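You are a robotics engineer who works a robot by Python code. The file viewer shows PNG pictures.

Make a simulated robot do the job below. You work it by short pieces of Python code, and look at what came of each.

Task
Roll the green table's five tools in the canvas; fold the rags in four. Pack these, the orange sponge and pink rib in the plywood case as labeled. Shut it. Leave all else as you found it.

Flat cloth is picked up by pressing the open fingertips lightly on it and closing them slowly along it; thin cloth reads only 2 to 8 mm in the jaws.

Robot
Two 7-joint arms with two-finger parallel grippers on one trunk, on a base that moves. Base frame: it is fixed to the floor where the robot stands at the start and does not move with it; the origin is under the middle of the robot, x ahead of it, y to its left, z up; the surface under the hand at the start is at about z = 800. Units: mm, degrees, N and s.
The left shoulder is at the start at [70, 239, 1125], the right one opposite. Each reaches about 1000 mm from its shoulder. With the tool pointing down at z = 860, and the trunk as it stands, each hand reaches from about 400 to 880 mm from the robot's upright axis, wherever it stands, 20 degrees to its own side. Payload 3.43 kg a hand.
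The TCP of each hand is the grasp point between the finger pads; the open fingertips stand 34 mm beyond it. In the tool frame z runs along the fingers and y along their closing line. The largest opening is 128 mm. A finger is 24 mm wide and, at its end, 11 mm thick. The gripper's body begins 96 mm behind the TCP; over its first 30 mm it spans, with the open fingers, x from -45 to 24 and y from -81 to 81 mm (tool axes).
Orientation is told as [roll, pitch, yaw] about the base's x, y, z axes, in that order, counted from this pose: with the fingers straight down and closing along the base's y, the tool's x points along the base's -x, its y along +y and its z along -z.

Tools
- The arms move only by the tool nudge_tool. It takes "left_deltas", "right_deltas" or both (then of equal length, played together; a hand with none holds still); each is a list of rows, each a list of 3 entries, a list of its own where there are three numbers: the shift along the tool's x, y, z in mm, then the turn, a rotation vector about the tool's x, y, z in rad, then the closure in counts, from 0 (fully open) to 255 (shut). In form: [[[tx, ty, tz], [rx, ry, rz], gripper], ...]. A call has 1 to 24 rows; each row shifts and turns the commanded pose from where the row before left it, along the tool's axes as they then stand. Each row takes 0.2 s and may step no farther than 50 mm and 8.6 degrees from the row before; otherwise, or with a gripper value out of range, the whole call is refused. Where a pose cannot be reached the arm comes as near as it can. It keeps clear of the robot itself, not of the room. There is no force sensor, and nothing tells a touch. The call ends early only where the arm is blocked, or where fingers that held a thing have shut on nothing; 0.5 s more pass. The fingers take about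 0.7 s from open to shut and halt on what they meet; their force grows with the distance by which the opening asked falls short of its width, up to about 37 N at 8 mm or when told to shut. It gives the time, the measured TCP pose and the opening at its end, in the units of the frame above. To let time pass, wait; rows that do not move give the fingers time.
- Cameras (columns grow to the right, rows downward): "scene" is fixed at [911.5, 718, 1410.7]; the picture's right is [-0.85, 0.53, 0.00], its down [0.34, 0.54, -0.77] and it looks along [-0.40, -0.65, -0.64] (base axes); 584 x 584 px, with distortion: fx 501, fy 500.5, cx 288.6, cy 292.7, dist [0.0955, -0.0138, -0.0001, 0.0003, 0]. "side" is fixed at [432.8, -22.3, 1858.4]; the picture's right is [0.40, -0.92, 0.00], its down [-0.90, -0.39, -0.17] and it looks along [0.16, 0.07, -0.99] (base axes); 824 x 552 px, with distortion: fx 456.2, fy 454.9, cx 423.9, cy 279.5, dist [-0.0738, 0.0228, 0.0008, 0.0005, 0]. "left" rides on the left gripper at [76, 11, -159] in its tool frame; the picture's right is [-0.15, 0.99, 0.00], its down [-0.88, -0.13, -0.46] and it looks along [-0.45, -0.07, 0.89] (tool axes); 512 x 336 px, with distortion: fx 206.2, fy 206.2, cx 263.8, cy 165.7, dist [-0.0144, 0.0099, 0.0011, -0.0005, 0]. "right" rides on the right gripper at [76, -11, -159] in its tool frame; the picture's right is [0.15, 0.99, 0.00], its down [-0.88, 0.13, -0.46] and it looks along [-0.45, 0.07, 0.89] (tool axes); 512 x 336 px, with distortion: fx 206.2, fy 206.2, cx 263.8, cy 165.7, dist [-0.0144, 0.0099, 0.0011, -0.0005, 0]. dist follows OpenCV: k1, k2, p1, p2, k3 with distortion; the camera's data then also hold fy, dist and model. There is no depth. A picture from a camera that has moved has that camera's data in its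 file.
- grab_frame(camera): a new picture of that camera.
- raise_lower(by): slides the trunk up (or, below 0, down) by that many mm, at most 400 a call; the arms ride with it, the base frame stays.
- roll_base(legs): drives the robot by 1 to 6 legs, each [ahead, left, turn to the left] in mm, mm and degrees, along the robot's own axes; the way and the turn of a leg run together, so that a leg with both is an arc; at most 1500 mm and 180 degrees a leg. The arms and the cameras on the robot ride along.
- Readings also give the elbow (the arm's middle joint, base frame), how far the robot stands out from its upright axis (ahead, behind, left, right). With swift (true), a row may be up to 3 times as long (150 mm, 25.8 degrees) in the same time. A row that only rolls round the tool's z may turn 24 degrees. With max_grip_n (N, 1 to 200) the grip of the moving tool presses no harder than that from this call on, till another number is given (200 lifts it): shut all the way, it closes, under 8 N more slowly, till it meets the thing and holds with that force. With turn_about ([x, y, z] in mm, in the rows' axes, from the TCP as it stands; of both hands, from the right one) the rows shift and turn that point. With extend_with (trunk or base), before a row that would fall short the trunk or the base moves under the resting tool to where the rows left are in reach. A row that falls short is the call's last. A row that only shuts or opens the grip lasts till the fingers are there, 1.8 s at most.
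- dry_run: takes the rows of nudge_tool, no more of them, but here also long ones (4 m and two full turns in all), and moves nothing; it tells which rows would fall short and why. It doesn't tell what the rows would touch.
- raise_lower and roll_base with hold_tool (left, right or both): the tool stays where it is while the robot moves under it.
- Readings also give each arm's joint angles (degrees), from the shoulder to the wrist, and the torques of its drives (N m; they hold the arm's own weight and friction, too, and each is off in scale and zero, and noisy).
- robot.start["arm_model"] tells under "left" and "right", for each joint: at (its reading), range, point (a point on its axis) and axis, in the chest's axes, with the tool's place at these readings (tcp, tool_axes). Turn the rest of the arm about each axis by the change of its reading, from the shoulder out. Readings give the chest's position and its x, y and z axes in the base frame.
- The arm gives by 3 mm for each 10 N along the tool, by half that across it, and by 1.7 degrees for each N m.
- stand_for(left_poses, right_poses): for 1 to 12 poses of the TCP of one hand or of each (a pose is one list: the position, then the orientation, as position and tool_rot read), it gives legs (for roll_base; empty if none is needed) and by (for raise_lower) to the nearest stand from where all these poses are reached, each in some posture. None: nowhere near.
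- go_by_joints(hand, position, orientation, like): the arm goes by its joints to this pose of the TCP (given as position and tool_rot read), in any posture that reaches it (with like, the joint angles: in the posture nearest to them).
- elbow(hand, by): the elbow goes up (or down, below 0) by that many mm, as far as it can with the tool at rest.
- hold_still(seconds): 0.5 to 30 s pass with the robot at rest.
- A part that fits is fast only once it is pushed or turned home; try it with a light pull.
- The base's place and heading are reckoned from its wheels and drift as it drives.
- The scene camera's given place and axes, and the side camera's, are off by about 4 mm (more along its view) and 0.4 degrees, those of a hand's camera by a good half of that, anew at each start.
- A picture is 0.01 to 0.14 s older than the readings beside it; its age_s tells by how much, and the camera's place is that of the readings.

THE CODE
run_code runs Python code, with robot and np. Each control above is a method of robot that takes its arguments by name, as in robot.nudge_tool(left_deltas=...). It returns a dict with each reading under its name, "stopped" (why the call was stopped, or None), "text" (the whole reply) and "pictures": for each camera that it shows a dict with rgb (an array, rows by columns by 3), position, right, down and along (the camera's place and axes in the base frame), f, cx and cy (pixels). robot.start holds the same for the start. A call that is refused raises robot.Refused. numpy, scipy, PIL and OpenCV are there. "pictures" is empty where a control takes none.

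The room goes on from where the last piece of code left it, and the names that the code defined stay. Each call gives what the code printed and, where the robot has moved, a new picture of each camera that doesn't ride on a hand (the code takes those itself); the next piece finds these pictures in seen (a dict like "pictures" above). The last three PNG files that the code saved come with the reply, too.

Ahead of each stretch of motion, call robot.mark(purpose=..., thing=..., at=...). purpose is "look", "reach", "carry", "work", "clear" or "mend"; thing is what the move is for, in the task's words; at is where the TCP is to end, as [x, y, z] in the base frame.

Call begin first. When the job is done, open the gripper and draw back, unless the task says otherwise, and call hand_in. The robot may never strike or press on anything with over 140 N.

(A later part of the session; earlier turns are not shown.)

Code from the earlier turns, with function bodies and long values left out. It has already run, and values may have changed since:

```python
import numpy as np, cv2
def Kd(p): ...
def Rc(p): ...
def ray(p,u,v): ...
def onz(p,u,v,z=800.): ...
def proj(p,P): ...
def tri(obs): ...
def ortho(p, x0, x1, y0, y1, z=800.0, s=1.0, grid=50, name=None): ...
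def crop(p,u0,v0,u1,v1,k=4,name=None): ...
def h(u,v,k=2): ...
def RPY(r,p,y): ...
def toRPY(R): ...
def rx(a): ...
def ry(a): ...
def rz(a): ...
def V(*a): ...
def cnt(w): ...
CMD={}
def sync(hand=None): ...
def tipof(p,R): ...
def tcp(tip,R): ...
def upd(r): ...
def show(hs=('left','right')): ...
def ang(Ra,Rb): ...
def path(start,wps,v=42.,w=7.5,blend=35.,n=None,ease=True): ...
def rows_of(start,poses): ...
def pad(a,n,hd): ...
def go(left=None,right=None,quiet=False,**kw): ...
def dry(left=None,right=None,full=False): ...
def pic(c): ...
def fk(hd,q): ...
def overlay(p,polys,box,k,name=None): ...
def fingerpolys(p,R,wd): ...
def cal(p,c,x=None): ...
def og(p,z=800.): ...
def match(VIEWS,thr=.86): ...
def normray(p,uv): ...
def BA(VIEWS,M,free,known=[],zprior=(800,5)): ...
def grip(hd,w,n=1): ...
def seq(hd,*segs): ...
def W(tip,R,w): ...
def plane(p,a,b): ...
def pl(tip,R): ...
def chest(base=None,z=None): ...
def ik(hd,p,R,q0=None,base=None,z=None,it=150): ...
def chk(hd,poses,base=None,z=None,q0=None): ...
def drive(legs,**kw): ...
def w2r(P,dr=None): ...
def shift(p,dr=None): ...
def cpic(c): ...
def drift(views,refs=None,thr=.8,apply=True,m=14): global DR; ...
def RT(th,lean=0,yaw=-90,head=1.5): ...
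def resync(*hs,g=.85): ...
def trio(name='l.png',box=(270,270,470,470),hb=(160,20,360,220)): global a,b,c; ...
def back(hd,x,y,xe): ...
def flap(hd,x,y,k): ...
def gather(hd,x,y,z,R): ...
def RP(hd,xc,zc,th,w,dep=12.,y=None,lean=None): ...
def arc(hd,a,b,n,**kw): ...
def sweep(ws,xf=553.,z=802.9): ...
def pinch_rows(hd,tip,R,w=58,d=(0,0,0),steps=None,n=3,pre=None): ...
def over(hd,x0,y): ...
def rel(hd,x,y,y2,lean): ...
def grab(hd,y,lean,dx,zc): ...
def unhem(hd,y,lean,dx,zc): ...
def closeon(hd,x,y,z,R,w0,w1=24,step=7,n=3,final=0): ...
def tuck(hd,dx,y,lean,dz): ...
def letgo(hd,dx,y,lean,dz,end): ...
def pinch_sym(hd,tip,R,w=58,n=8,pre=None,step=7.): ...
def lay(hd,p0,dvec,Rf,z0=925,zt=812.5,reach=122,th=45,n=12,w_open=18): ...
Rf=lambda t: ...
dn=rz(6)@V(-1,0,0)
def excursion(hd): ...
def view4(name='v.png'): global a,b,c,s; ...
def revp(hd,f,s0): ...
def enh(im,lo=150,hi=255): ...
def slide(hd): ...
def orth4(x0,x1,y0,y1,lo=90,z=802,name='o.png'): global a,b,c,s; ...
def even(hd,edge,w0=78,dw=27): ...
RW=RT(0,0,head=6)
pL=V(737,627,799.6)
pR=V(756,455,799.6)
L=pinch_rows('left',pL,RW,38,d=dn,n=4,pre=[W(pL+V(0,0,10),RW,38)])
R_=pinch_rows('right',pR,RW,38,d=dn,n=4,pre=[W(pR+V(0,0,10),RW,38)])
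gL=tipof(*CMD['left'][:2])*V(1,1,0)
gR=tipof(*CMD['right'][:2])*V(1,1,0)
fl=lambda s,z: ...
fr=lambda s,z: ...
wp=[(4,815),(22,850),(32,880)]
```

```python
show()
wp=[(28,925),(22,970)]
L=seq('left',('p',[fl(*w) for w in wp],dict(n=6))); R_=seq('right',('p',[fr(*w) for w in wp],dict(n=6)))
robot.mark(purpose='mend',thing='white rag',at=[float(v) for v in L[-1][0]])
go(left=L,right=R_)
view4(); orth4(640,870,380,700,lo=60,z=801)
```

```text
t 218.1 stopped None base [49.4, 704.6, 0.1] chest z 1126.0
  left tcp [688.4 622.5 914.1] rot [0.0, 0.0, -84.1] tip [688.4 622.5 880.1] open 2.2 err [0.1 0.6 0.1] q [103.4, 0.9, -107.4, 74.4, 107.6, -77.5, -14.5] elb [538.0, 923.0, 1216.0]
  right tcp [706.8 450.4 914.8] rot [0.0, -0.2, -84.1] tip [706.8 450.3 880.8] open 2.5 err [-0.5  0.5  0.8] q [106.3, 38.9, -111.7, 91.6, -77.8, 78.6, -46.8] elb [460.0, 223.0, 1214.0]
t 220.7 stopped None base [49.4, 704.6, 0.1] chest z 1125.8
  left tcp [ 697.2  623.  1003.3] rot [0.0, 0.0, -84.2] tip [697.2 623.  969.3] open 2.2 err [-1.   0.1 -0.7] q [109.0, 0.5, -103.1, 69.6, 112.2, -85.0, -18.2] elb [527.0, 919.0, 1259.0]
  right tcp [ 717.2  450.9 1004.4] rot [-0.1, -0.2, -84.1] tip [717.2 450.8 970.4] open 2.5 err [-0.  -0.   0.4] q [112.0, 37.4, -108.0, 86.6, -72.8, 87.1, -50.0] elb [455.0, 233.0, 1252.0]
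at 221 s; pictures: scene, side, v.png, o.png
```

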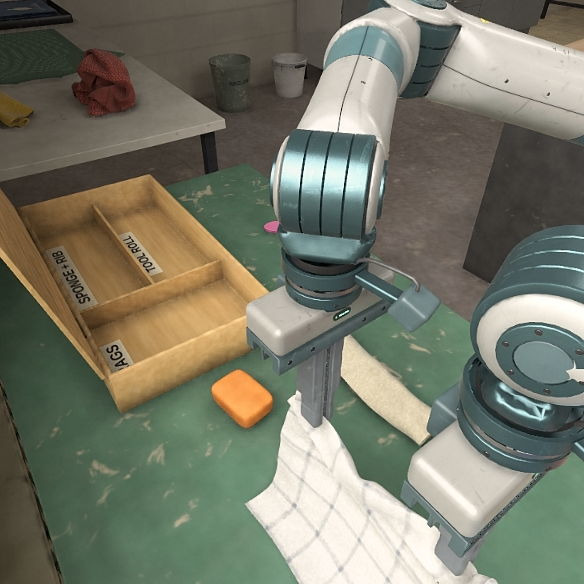

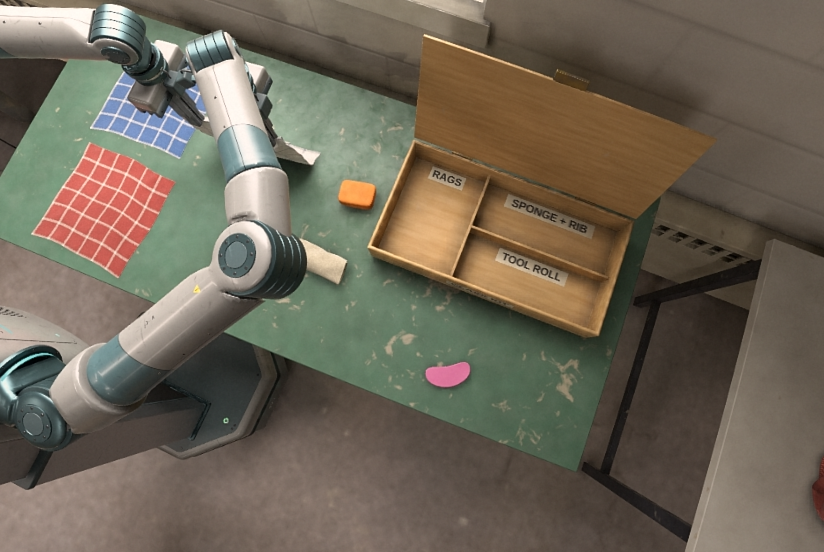

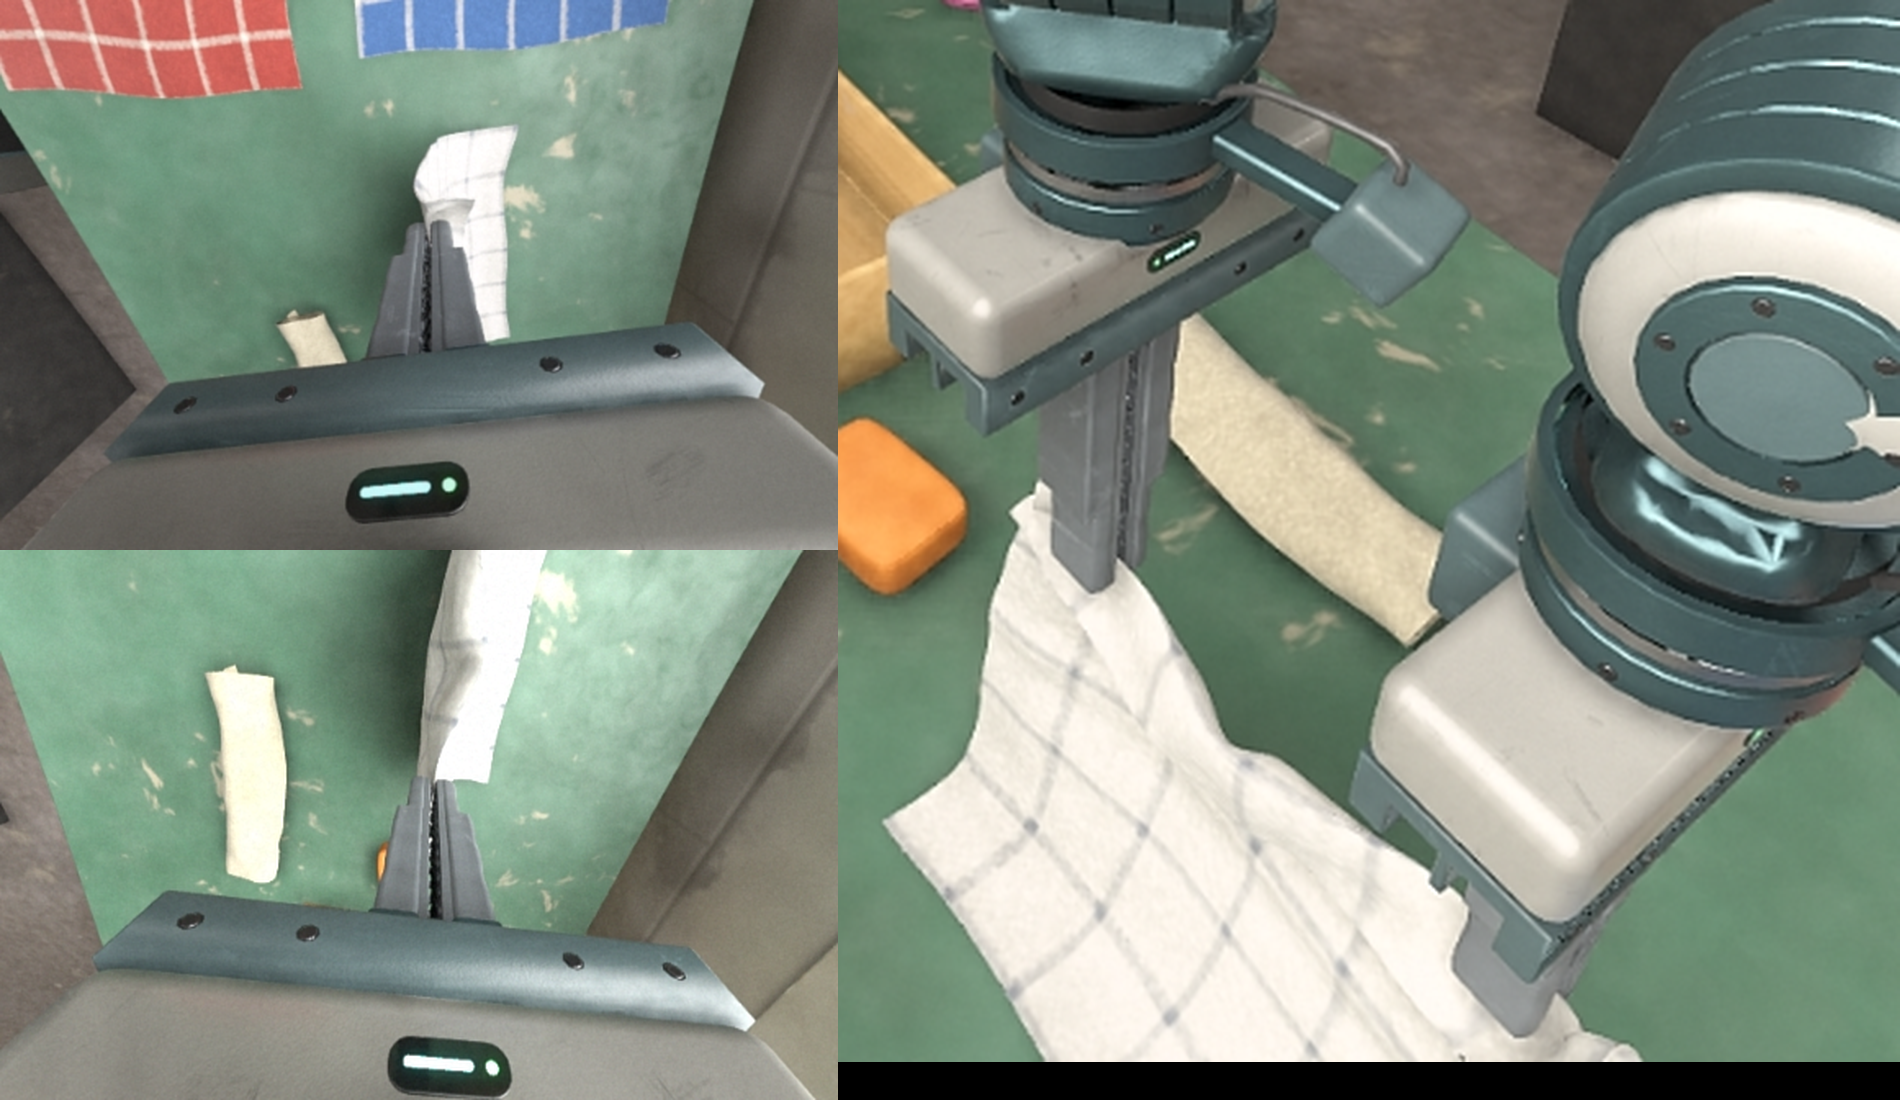

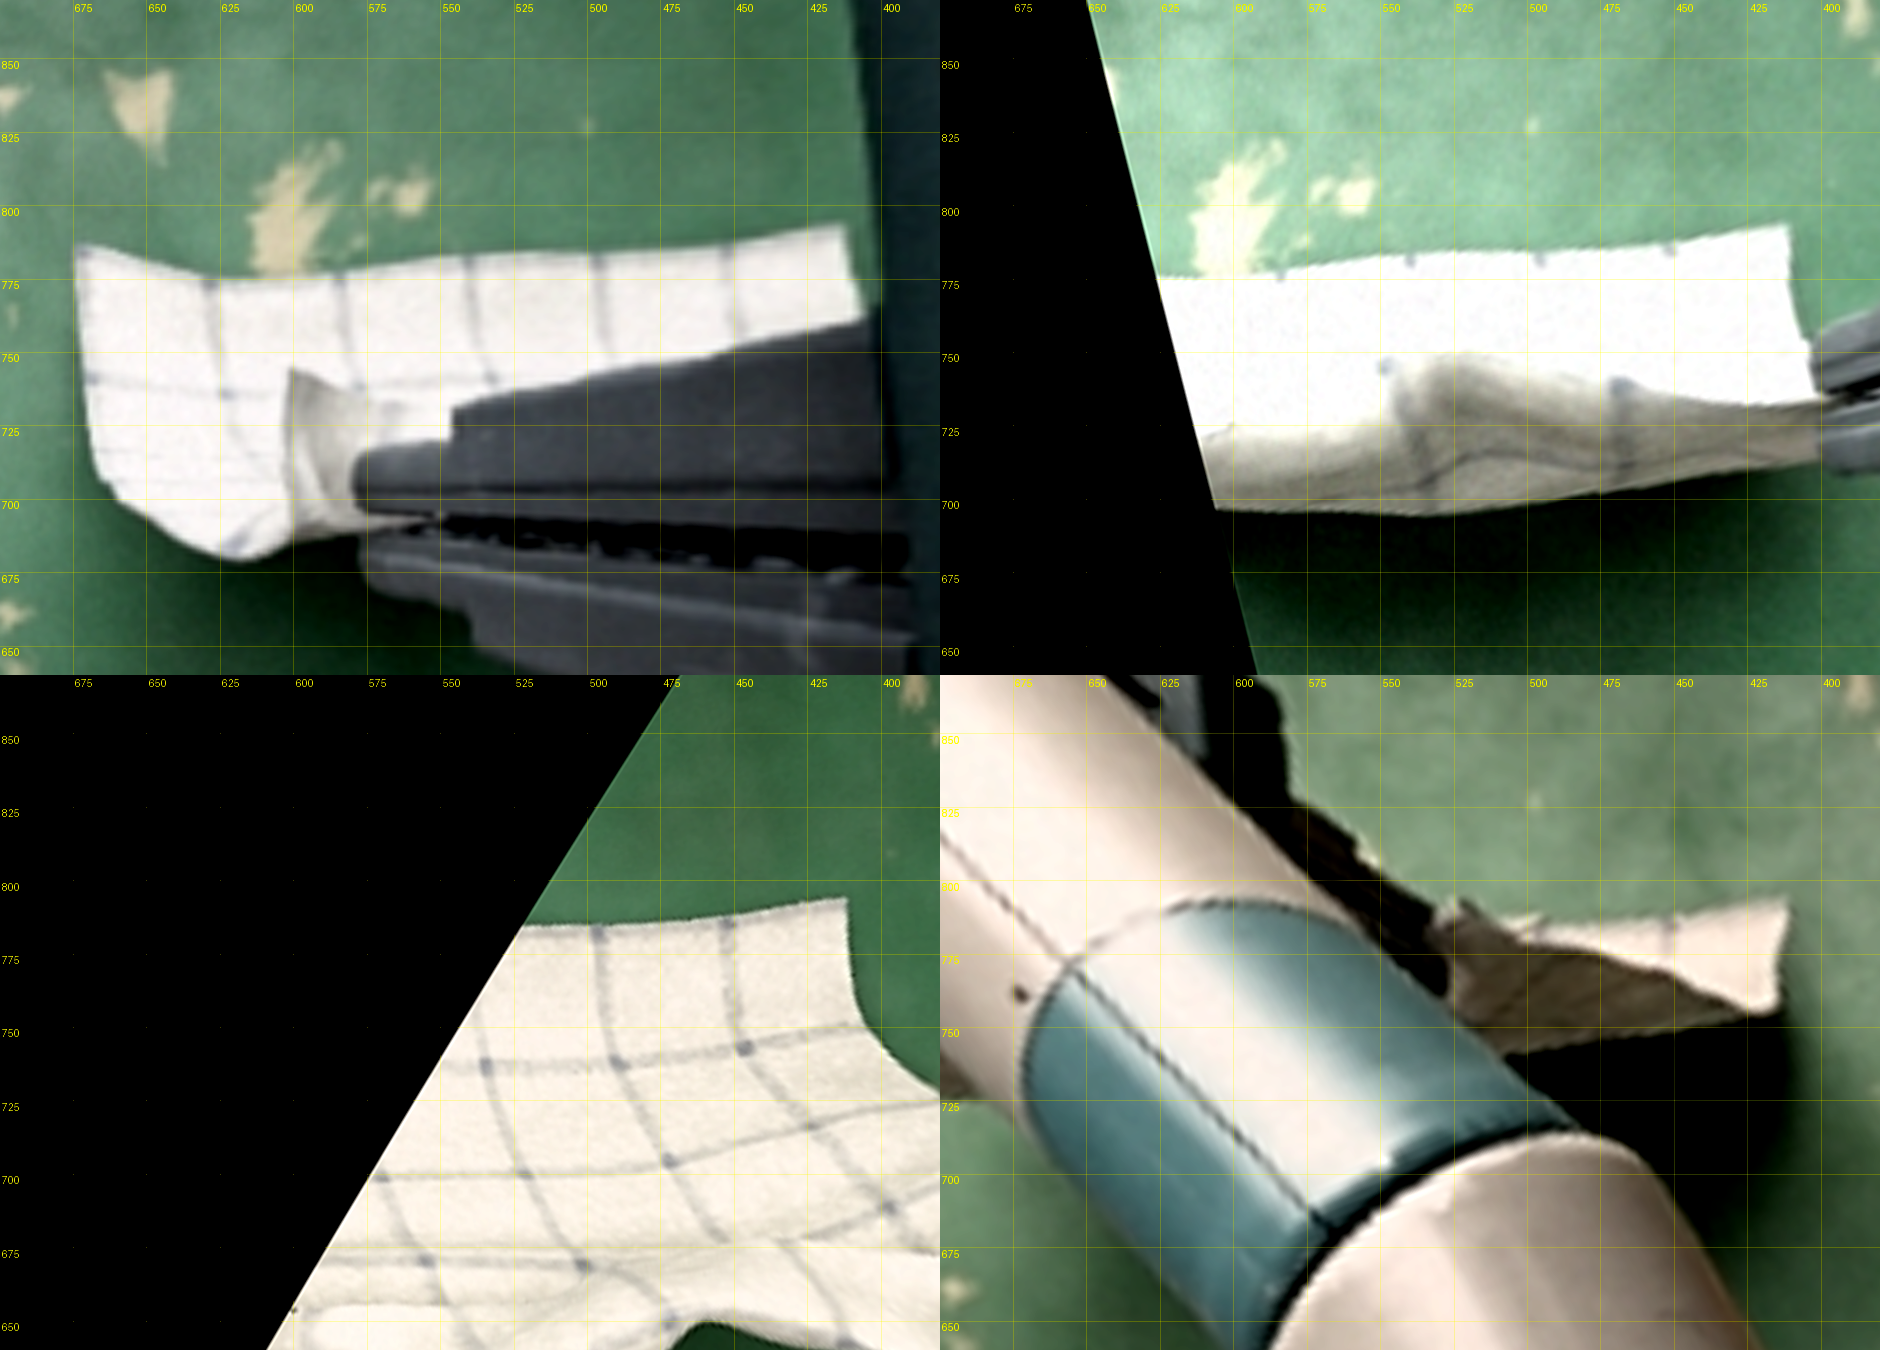

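```python
RW=RT(0,0,head=3.5); dn=-V(np.cos(np.radians(3.5)),np.sin(np.radians(3.5)),0)
gL=V(723,625,0); gR=V(733.3,452,0)
fl=lambda s,z:W(gL+dn*s+V(0,0,z),RW,0); fr=lambda s,z:W(gR+dn*s+V(0,0,z),RW,0)
wp=[(55,925),(70,882),(35,855),(-4,833),(-1,814)]
L=seq('left',('p',[fl(*w) for w in wp],dict(n=16,blend=18))); R_=seq('right',('p',[fr(*w) for w in wp],dict(n=16,blend=18)))
robot.mark(purpose='work',thing='white rag',at=[float(v) for v in L[-1][0]])
go(left=L,right=R_)
view4(); orth4(610,840,380,700,lo=100,z=802)
```

```text
t 224.3 stopped None base [49.4, 704.6, 0.1] chest z 1125.2
  left tcp [723.1 625.3 847. ] rot [0.1, 0.0, -86.7] tip [723.2 625.3 813. ] open 2.2 err [-0.9  0.2 -1. ] q [96.8, -1.3, -109.6, 65.7, 104.4, -74.8, -22.7] elb [545.0, 907.0, 1166.0]
  right tcp [734.5 452.4 848. ] rot [0.0, -0.1, -86.5] tip [734.5 452.3 814. ] open 2.5 err [0.2 0.3 0. ] q [100.3, 35.7, -113.6, 84.9, -80.0, 73.4, -47.5] elb [480.0, 243.0, 1178.0]
at 224 s; pictures: scene, side, v.png, o.png
```

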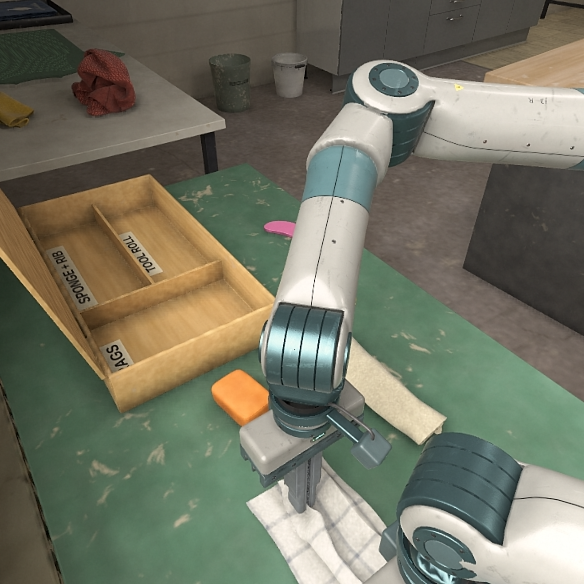

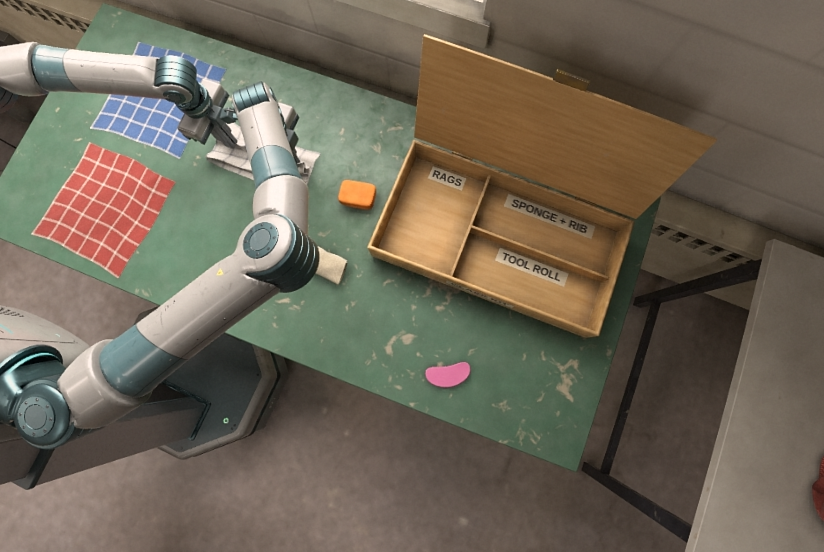

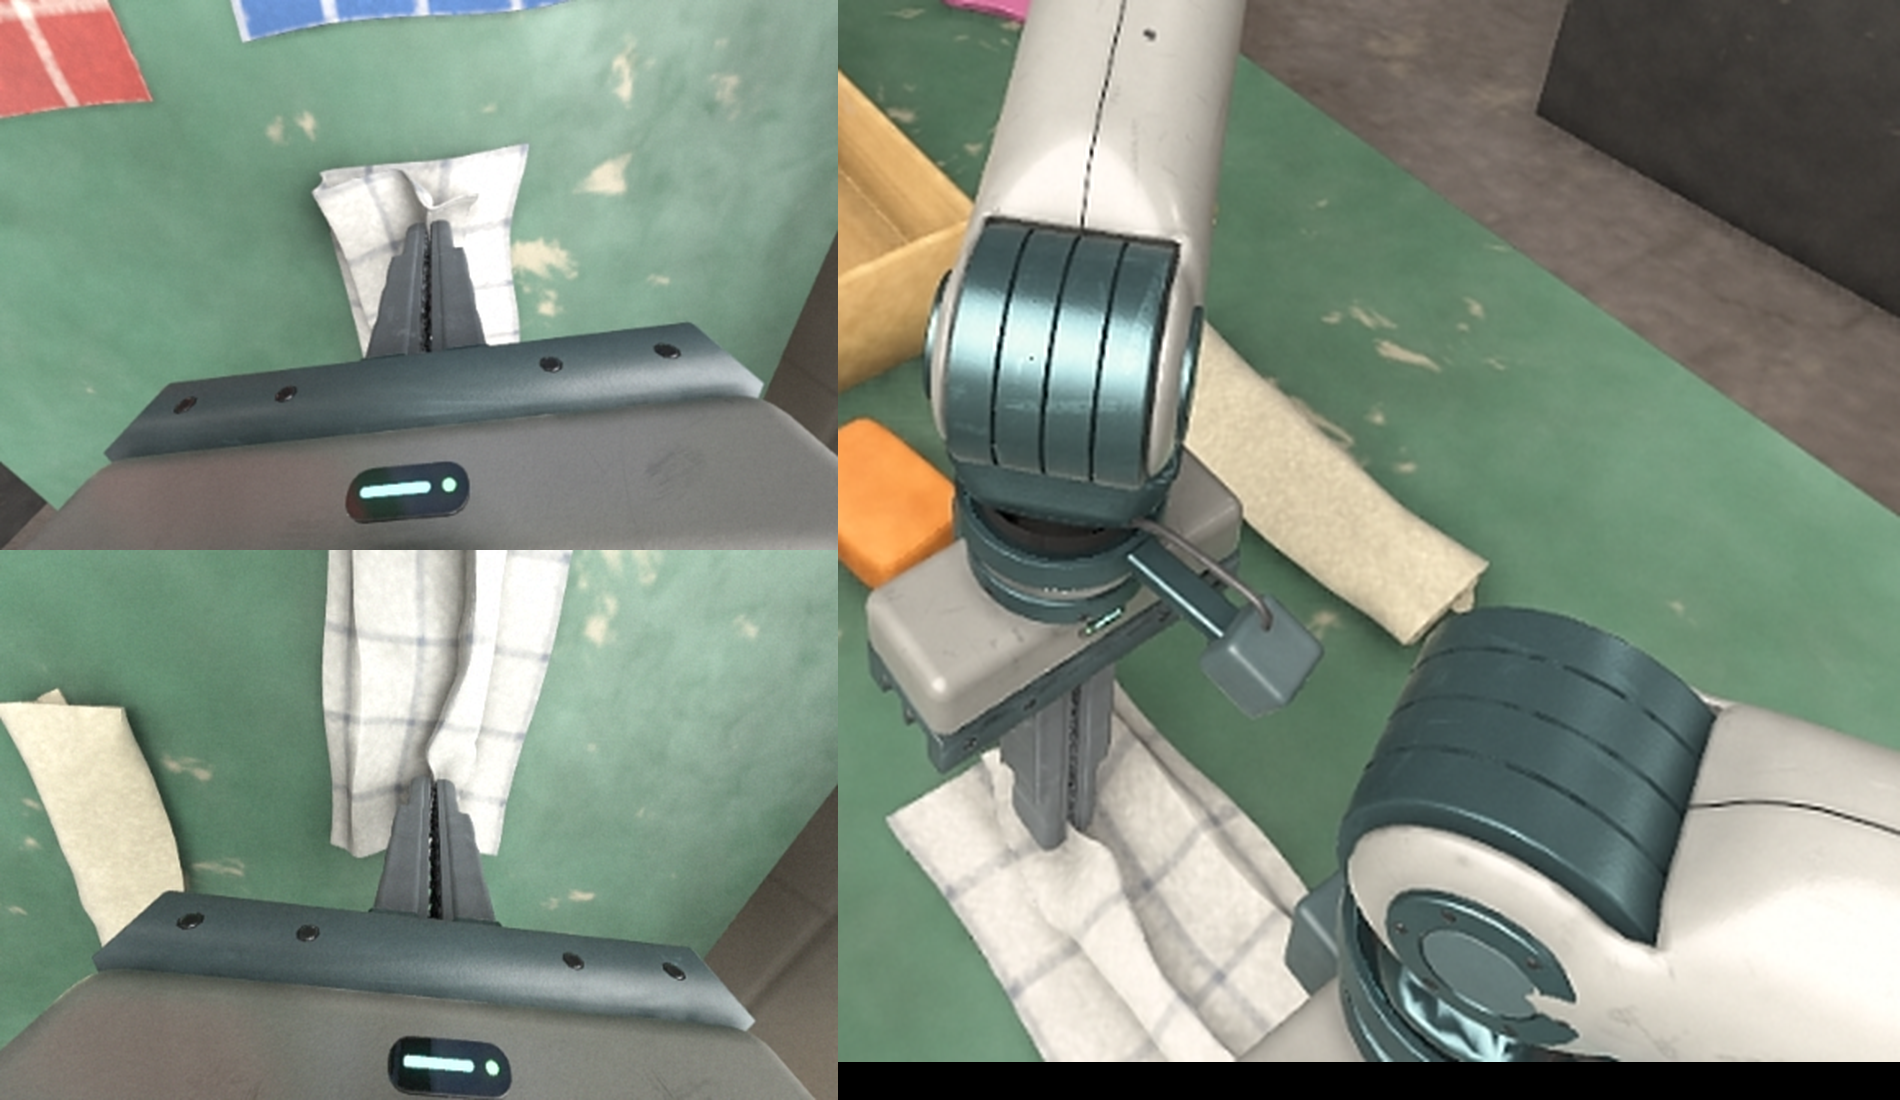

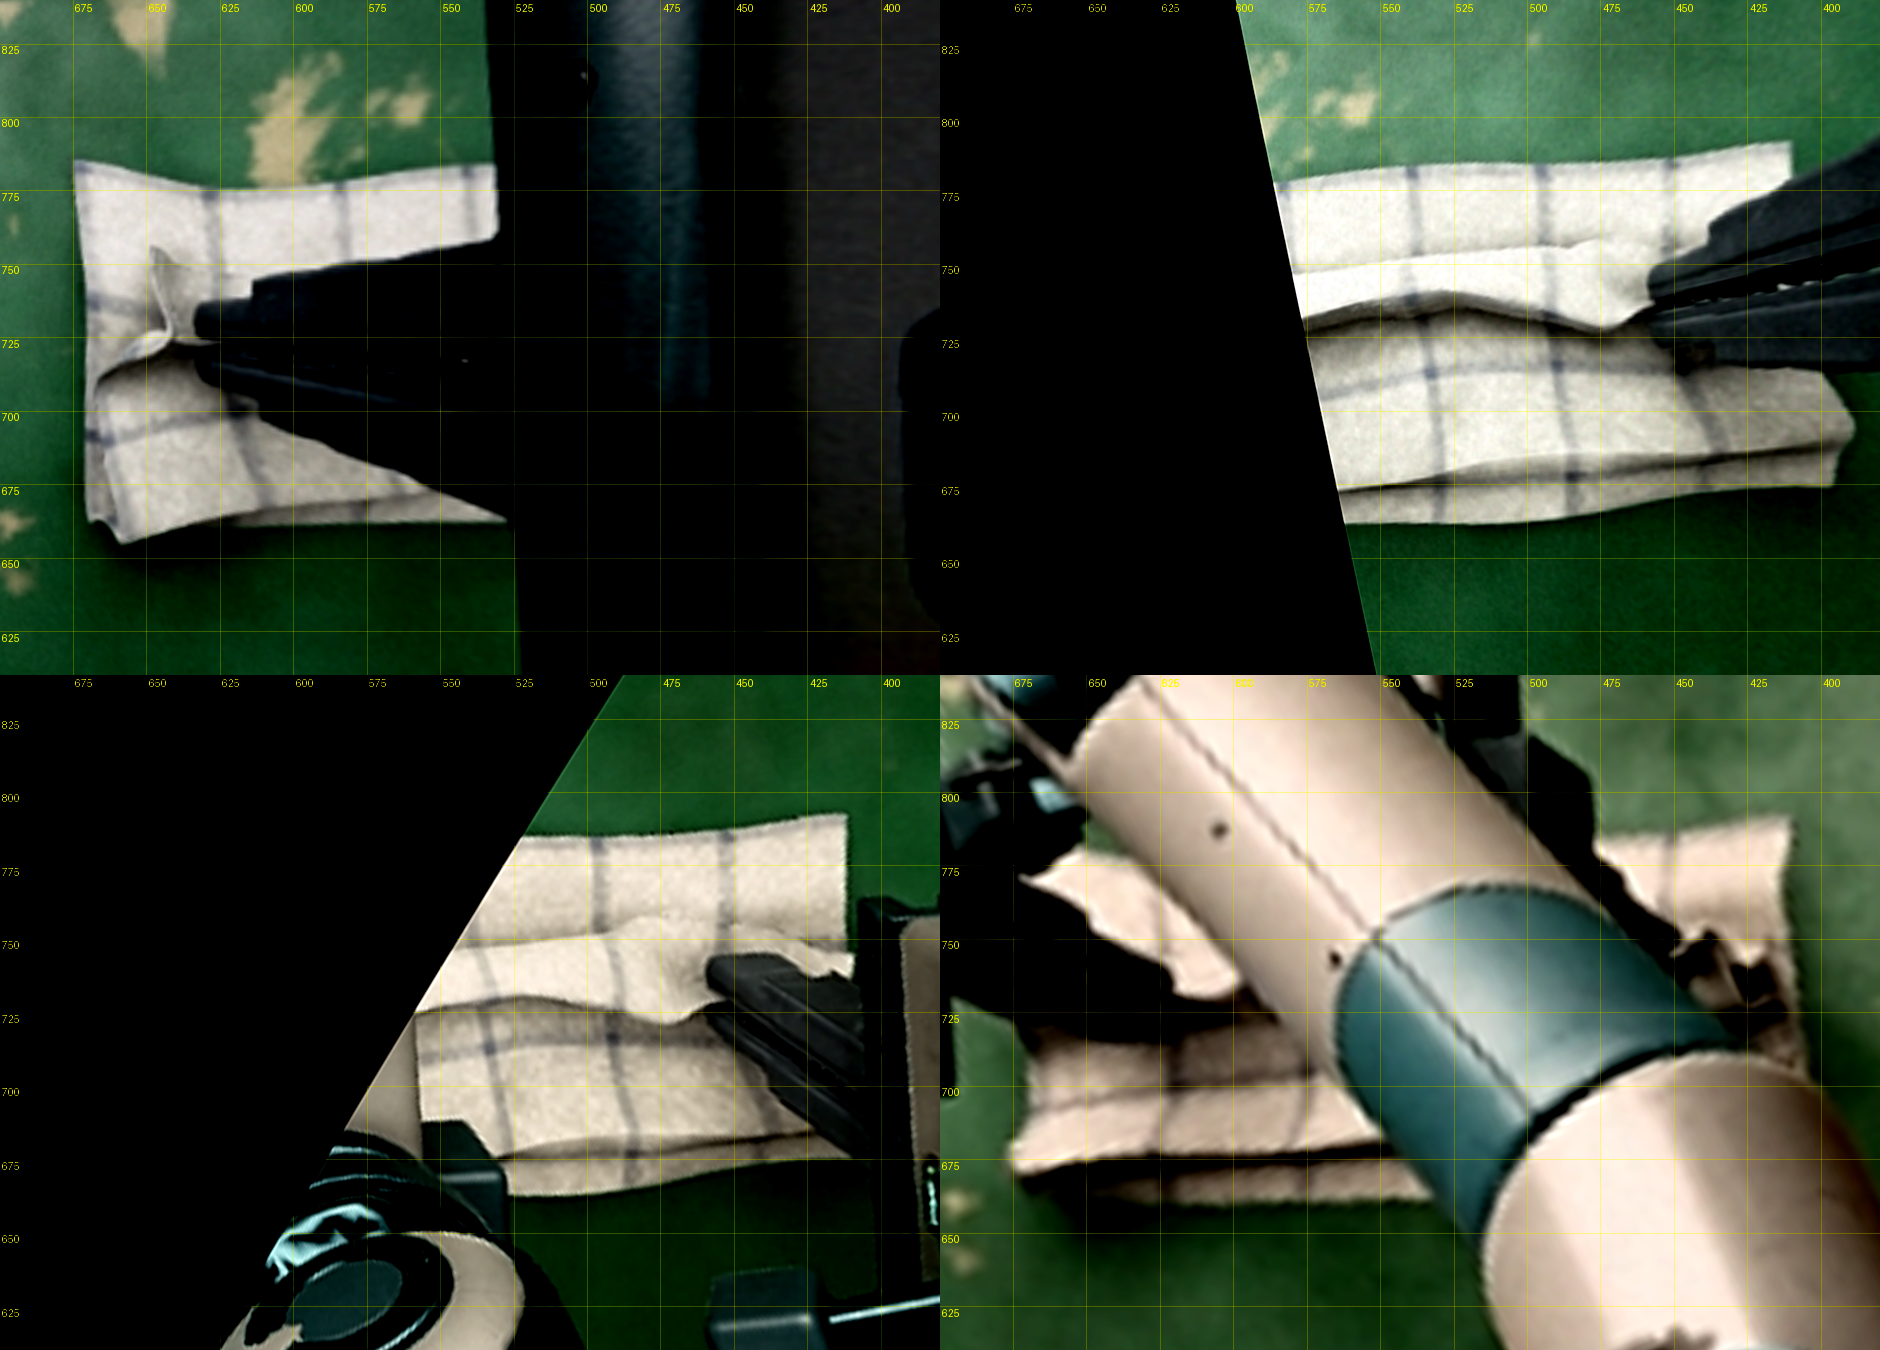

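```python
def revp2(f,s0):
    P=lambda s,z,w:(f(s,z)[0],f(s,z)[1],w)
    o=[P(3,813,0),P(9,811.5,0),P(15,809.5,0),P(s0-1,806,0),P(s0,802.5,0),P(s0,800.5,0),P(s0,800.2,0)]
    ws=[13,20,27,33,38,41]
    for i,w in enumerate(ws): o.append(P(s0-(w-3)/2,800.2+.06*i,w))
    s1=s0-19
    o+=[P(s1,800.7,41),P(s1,806,41),P(s1,822,41)]
    return o
L=revp2(fl,19); R_=revp2(fr,21)
robot.mark(purpose='work',thing='white rag',at=[float(v) for v in L[-3][0]])
go(left=L,right=R_)
view4(); orth4(610,840,380,700,lo=100,z=802)
```

```text
t 228.4 stopped None base [49.4, 704.6, 0.1] chest z 1125.6
  left tcp [722.  625.2 855.6] rot [0.1, 0.1, -86.6] tip [722.1 625.3 821.6] open 41.0 err [-1.   0.2 -0.4] q [97.5, -1.3, -109.5, 65.9, 104.9, -75.4, -22.5] elb [544.0, 907.0, 1171.0]
  right tcp [730.9 452.1 856.2] rot [-0.2, 0.0, -86.6] tip [730.8 452.1 822.2] open 41.0 err [-0.4  0.2  0.2] q [100.7, 36.2, -112.8, 85.6, -80.0, 74.5, -47.1] elb [478.0, 240.0, 1181.0]
at 228 s; pictures: scene, side, v.png, o.png
```

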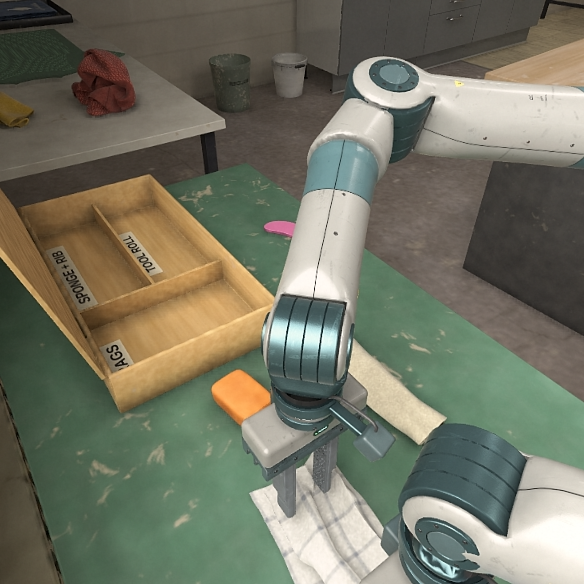

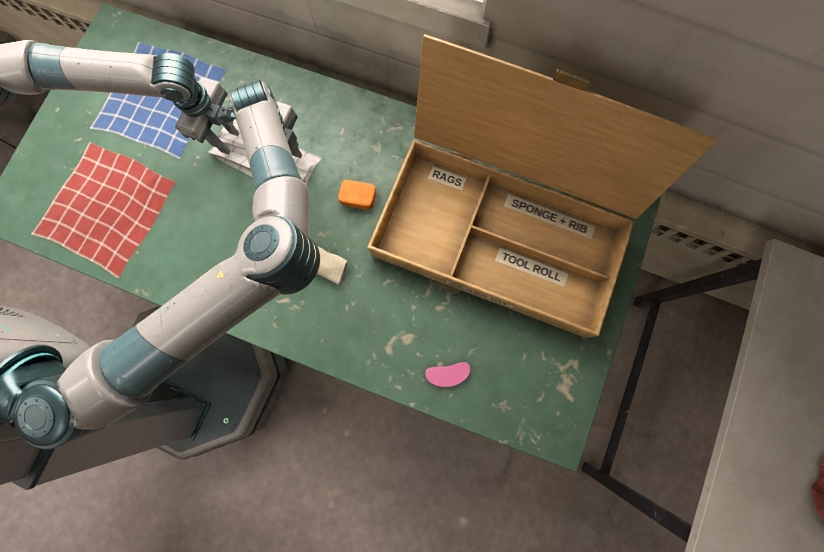

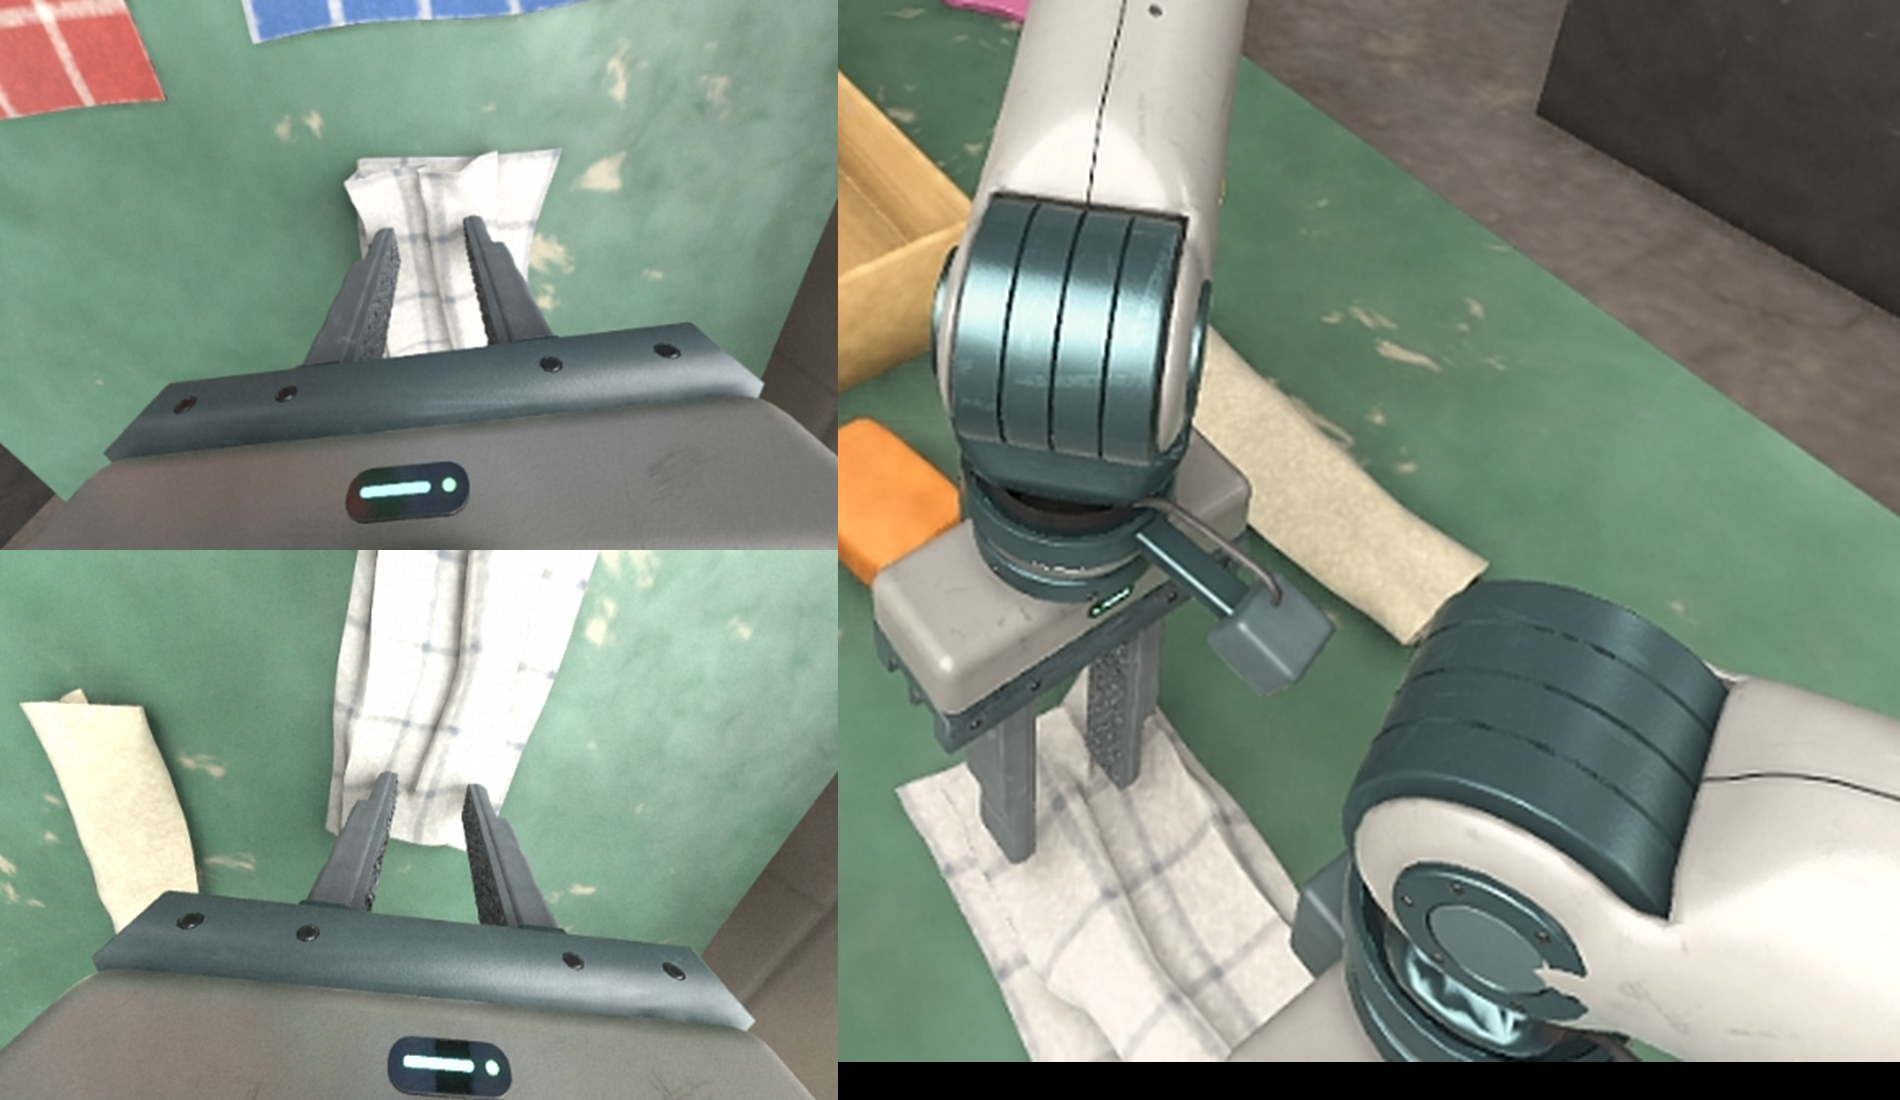

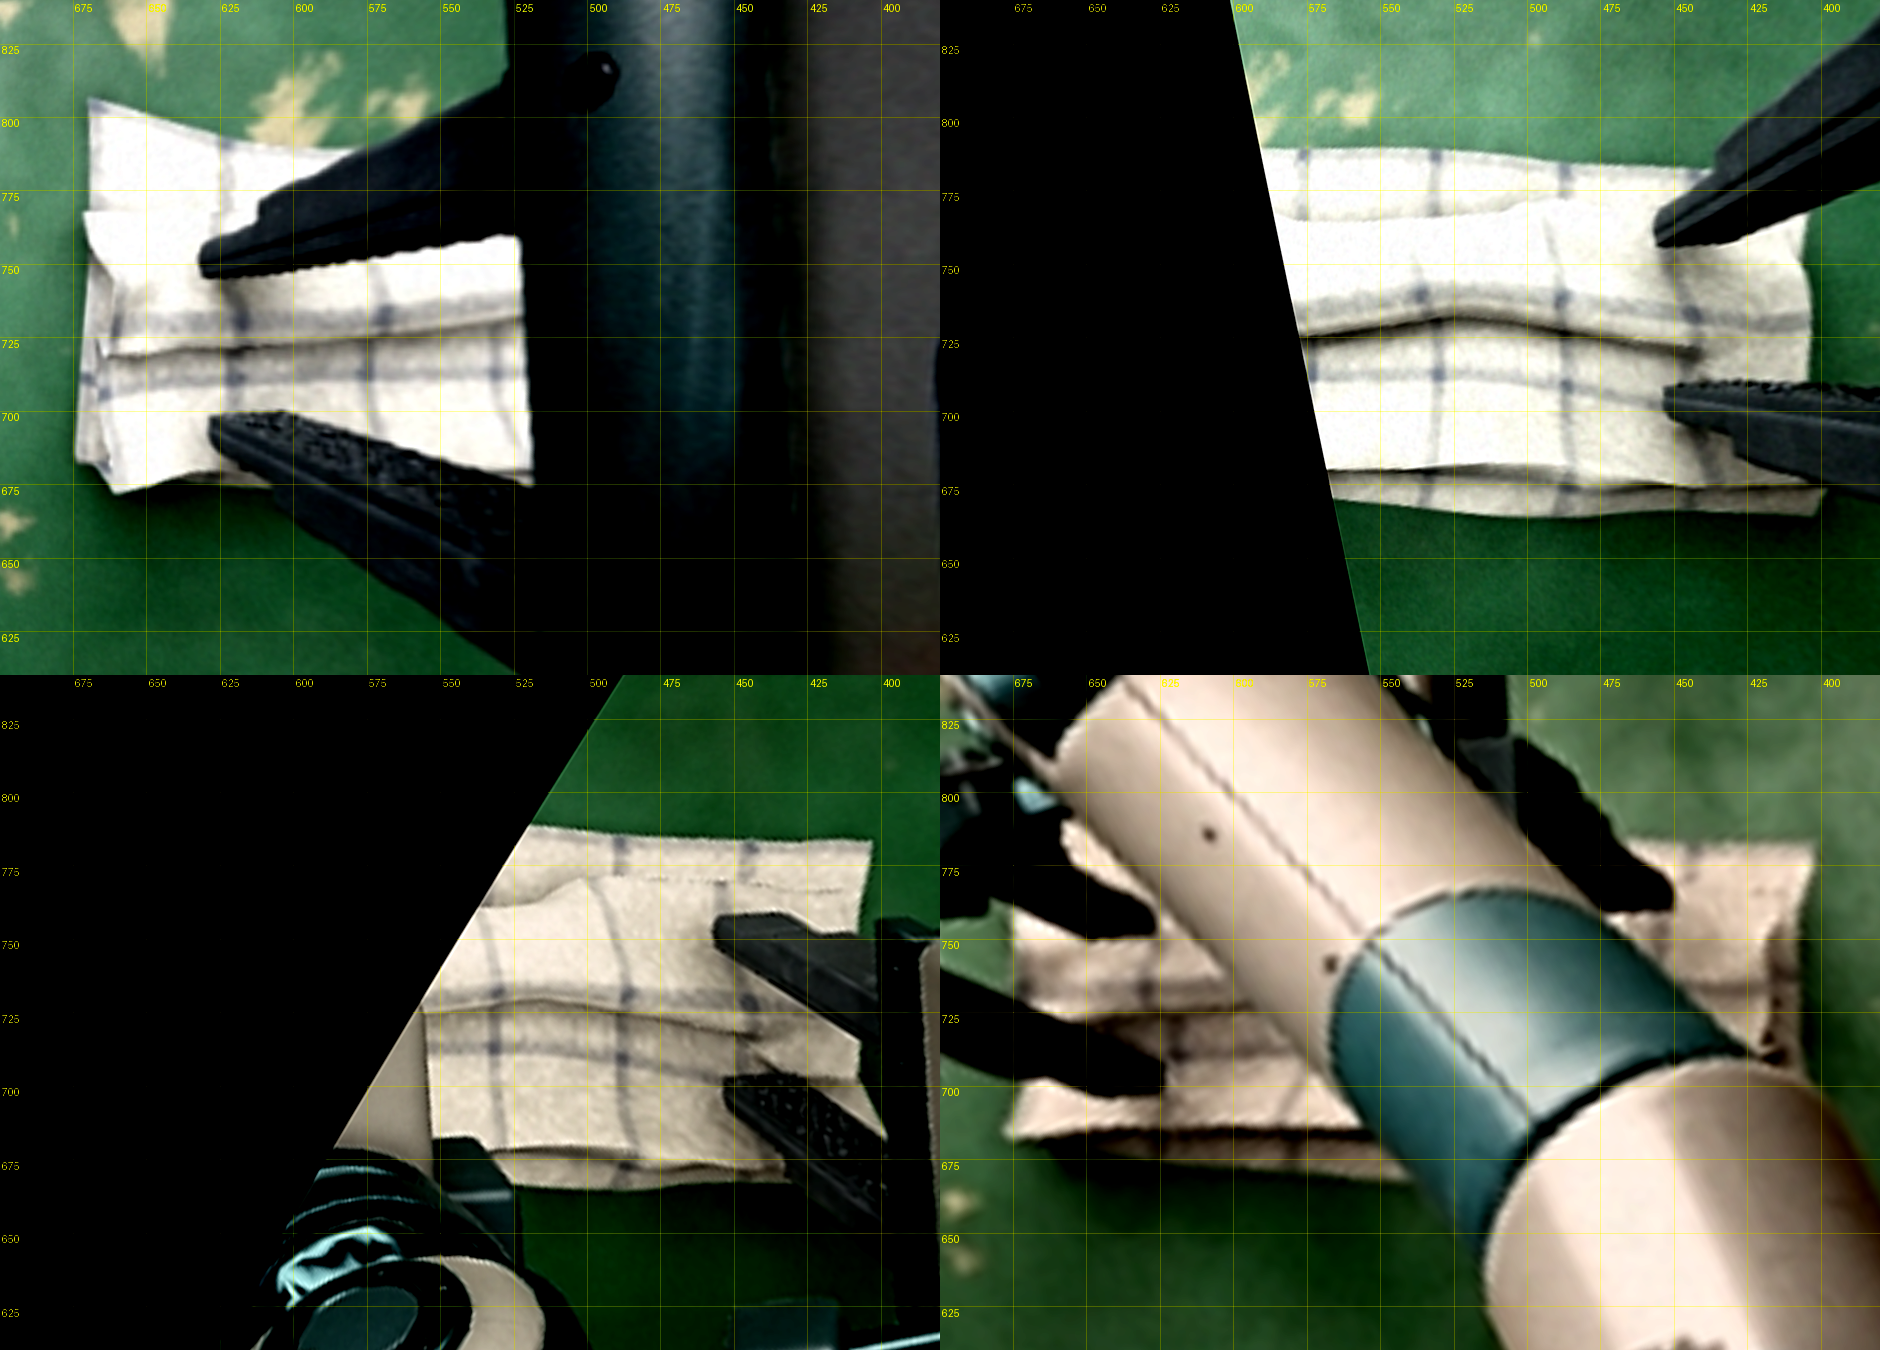

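```python
def spread(hd,c0,w0,dw):
    c0=V(c0[0],c0[1],0)
    P=lambda w,z:W(c0-dn*(w-w0)/2+V(0,0,z),RW,w)
    o=[P(w0,813),P(w0,804),P(w0,800.6),P(w0,800.1)]
    for i,w in enumerate(np.linspace(w0,w0+dw,5)[1:]): o.append(P(w,800.1+.06*i))
    w=w0+dw
    return o+[P(w,800.4),P(w,800.7),P(w,806),P(w,824),P(w,850)]
L=spread('left',(724,618),38,25); R_=spread('right',(730,456),40,20)
dry(left=L,right=R_)
robot.mark(purpose='mend',thing='white rag',at=[float(v) for v in L[-4][0]])
go(left=L,right=R_)
view4(); orth4(610,840,380,700,lo=100,z=802)
```

```text
every row is in reach
t 231.6 stopped None base [49.4, 704.6, 0.1] chest z 1124.6
  left tcp [736.  618.8 883.1] rot [0.0, 0.1, -86.7] tip [736.  618.9 849.1] open 63.4 err [-0.5  0.  -0.9] q [98.9, -2.9, -108.1, 61.1, 106.8, -78.3, -25.7] elb [542.0, 895.0, 1181.0]
  right tcp [739.5 457.  884.4] rot [0.0, 0.2, -86.6] tip [739.5 457.1 850.4] open 60.7 err [-0.5  0.4  0.4] q [102.3, 35.4, -111.1, 84.0, -78.5, 77.2, -48.0] elb [479.0, 245.0, 1191.0]
at 232 s; pictures: scene, side, v.png, o.png
```

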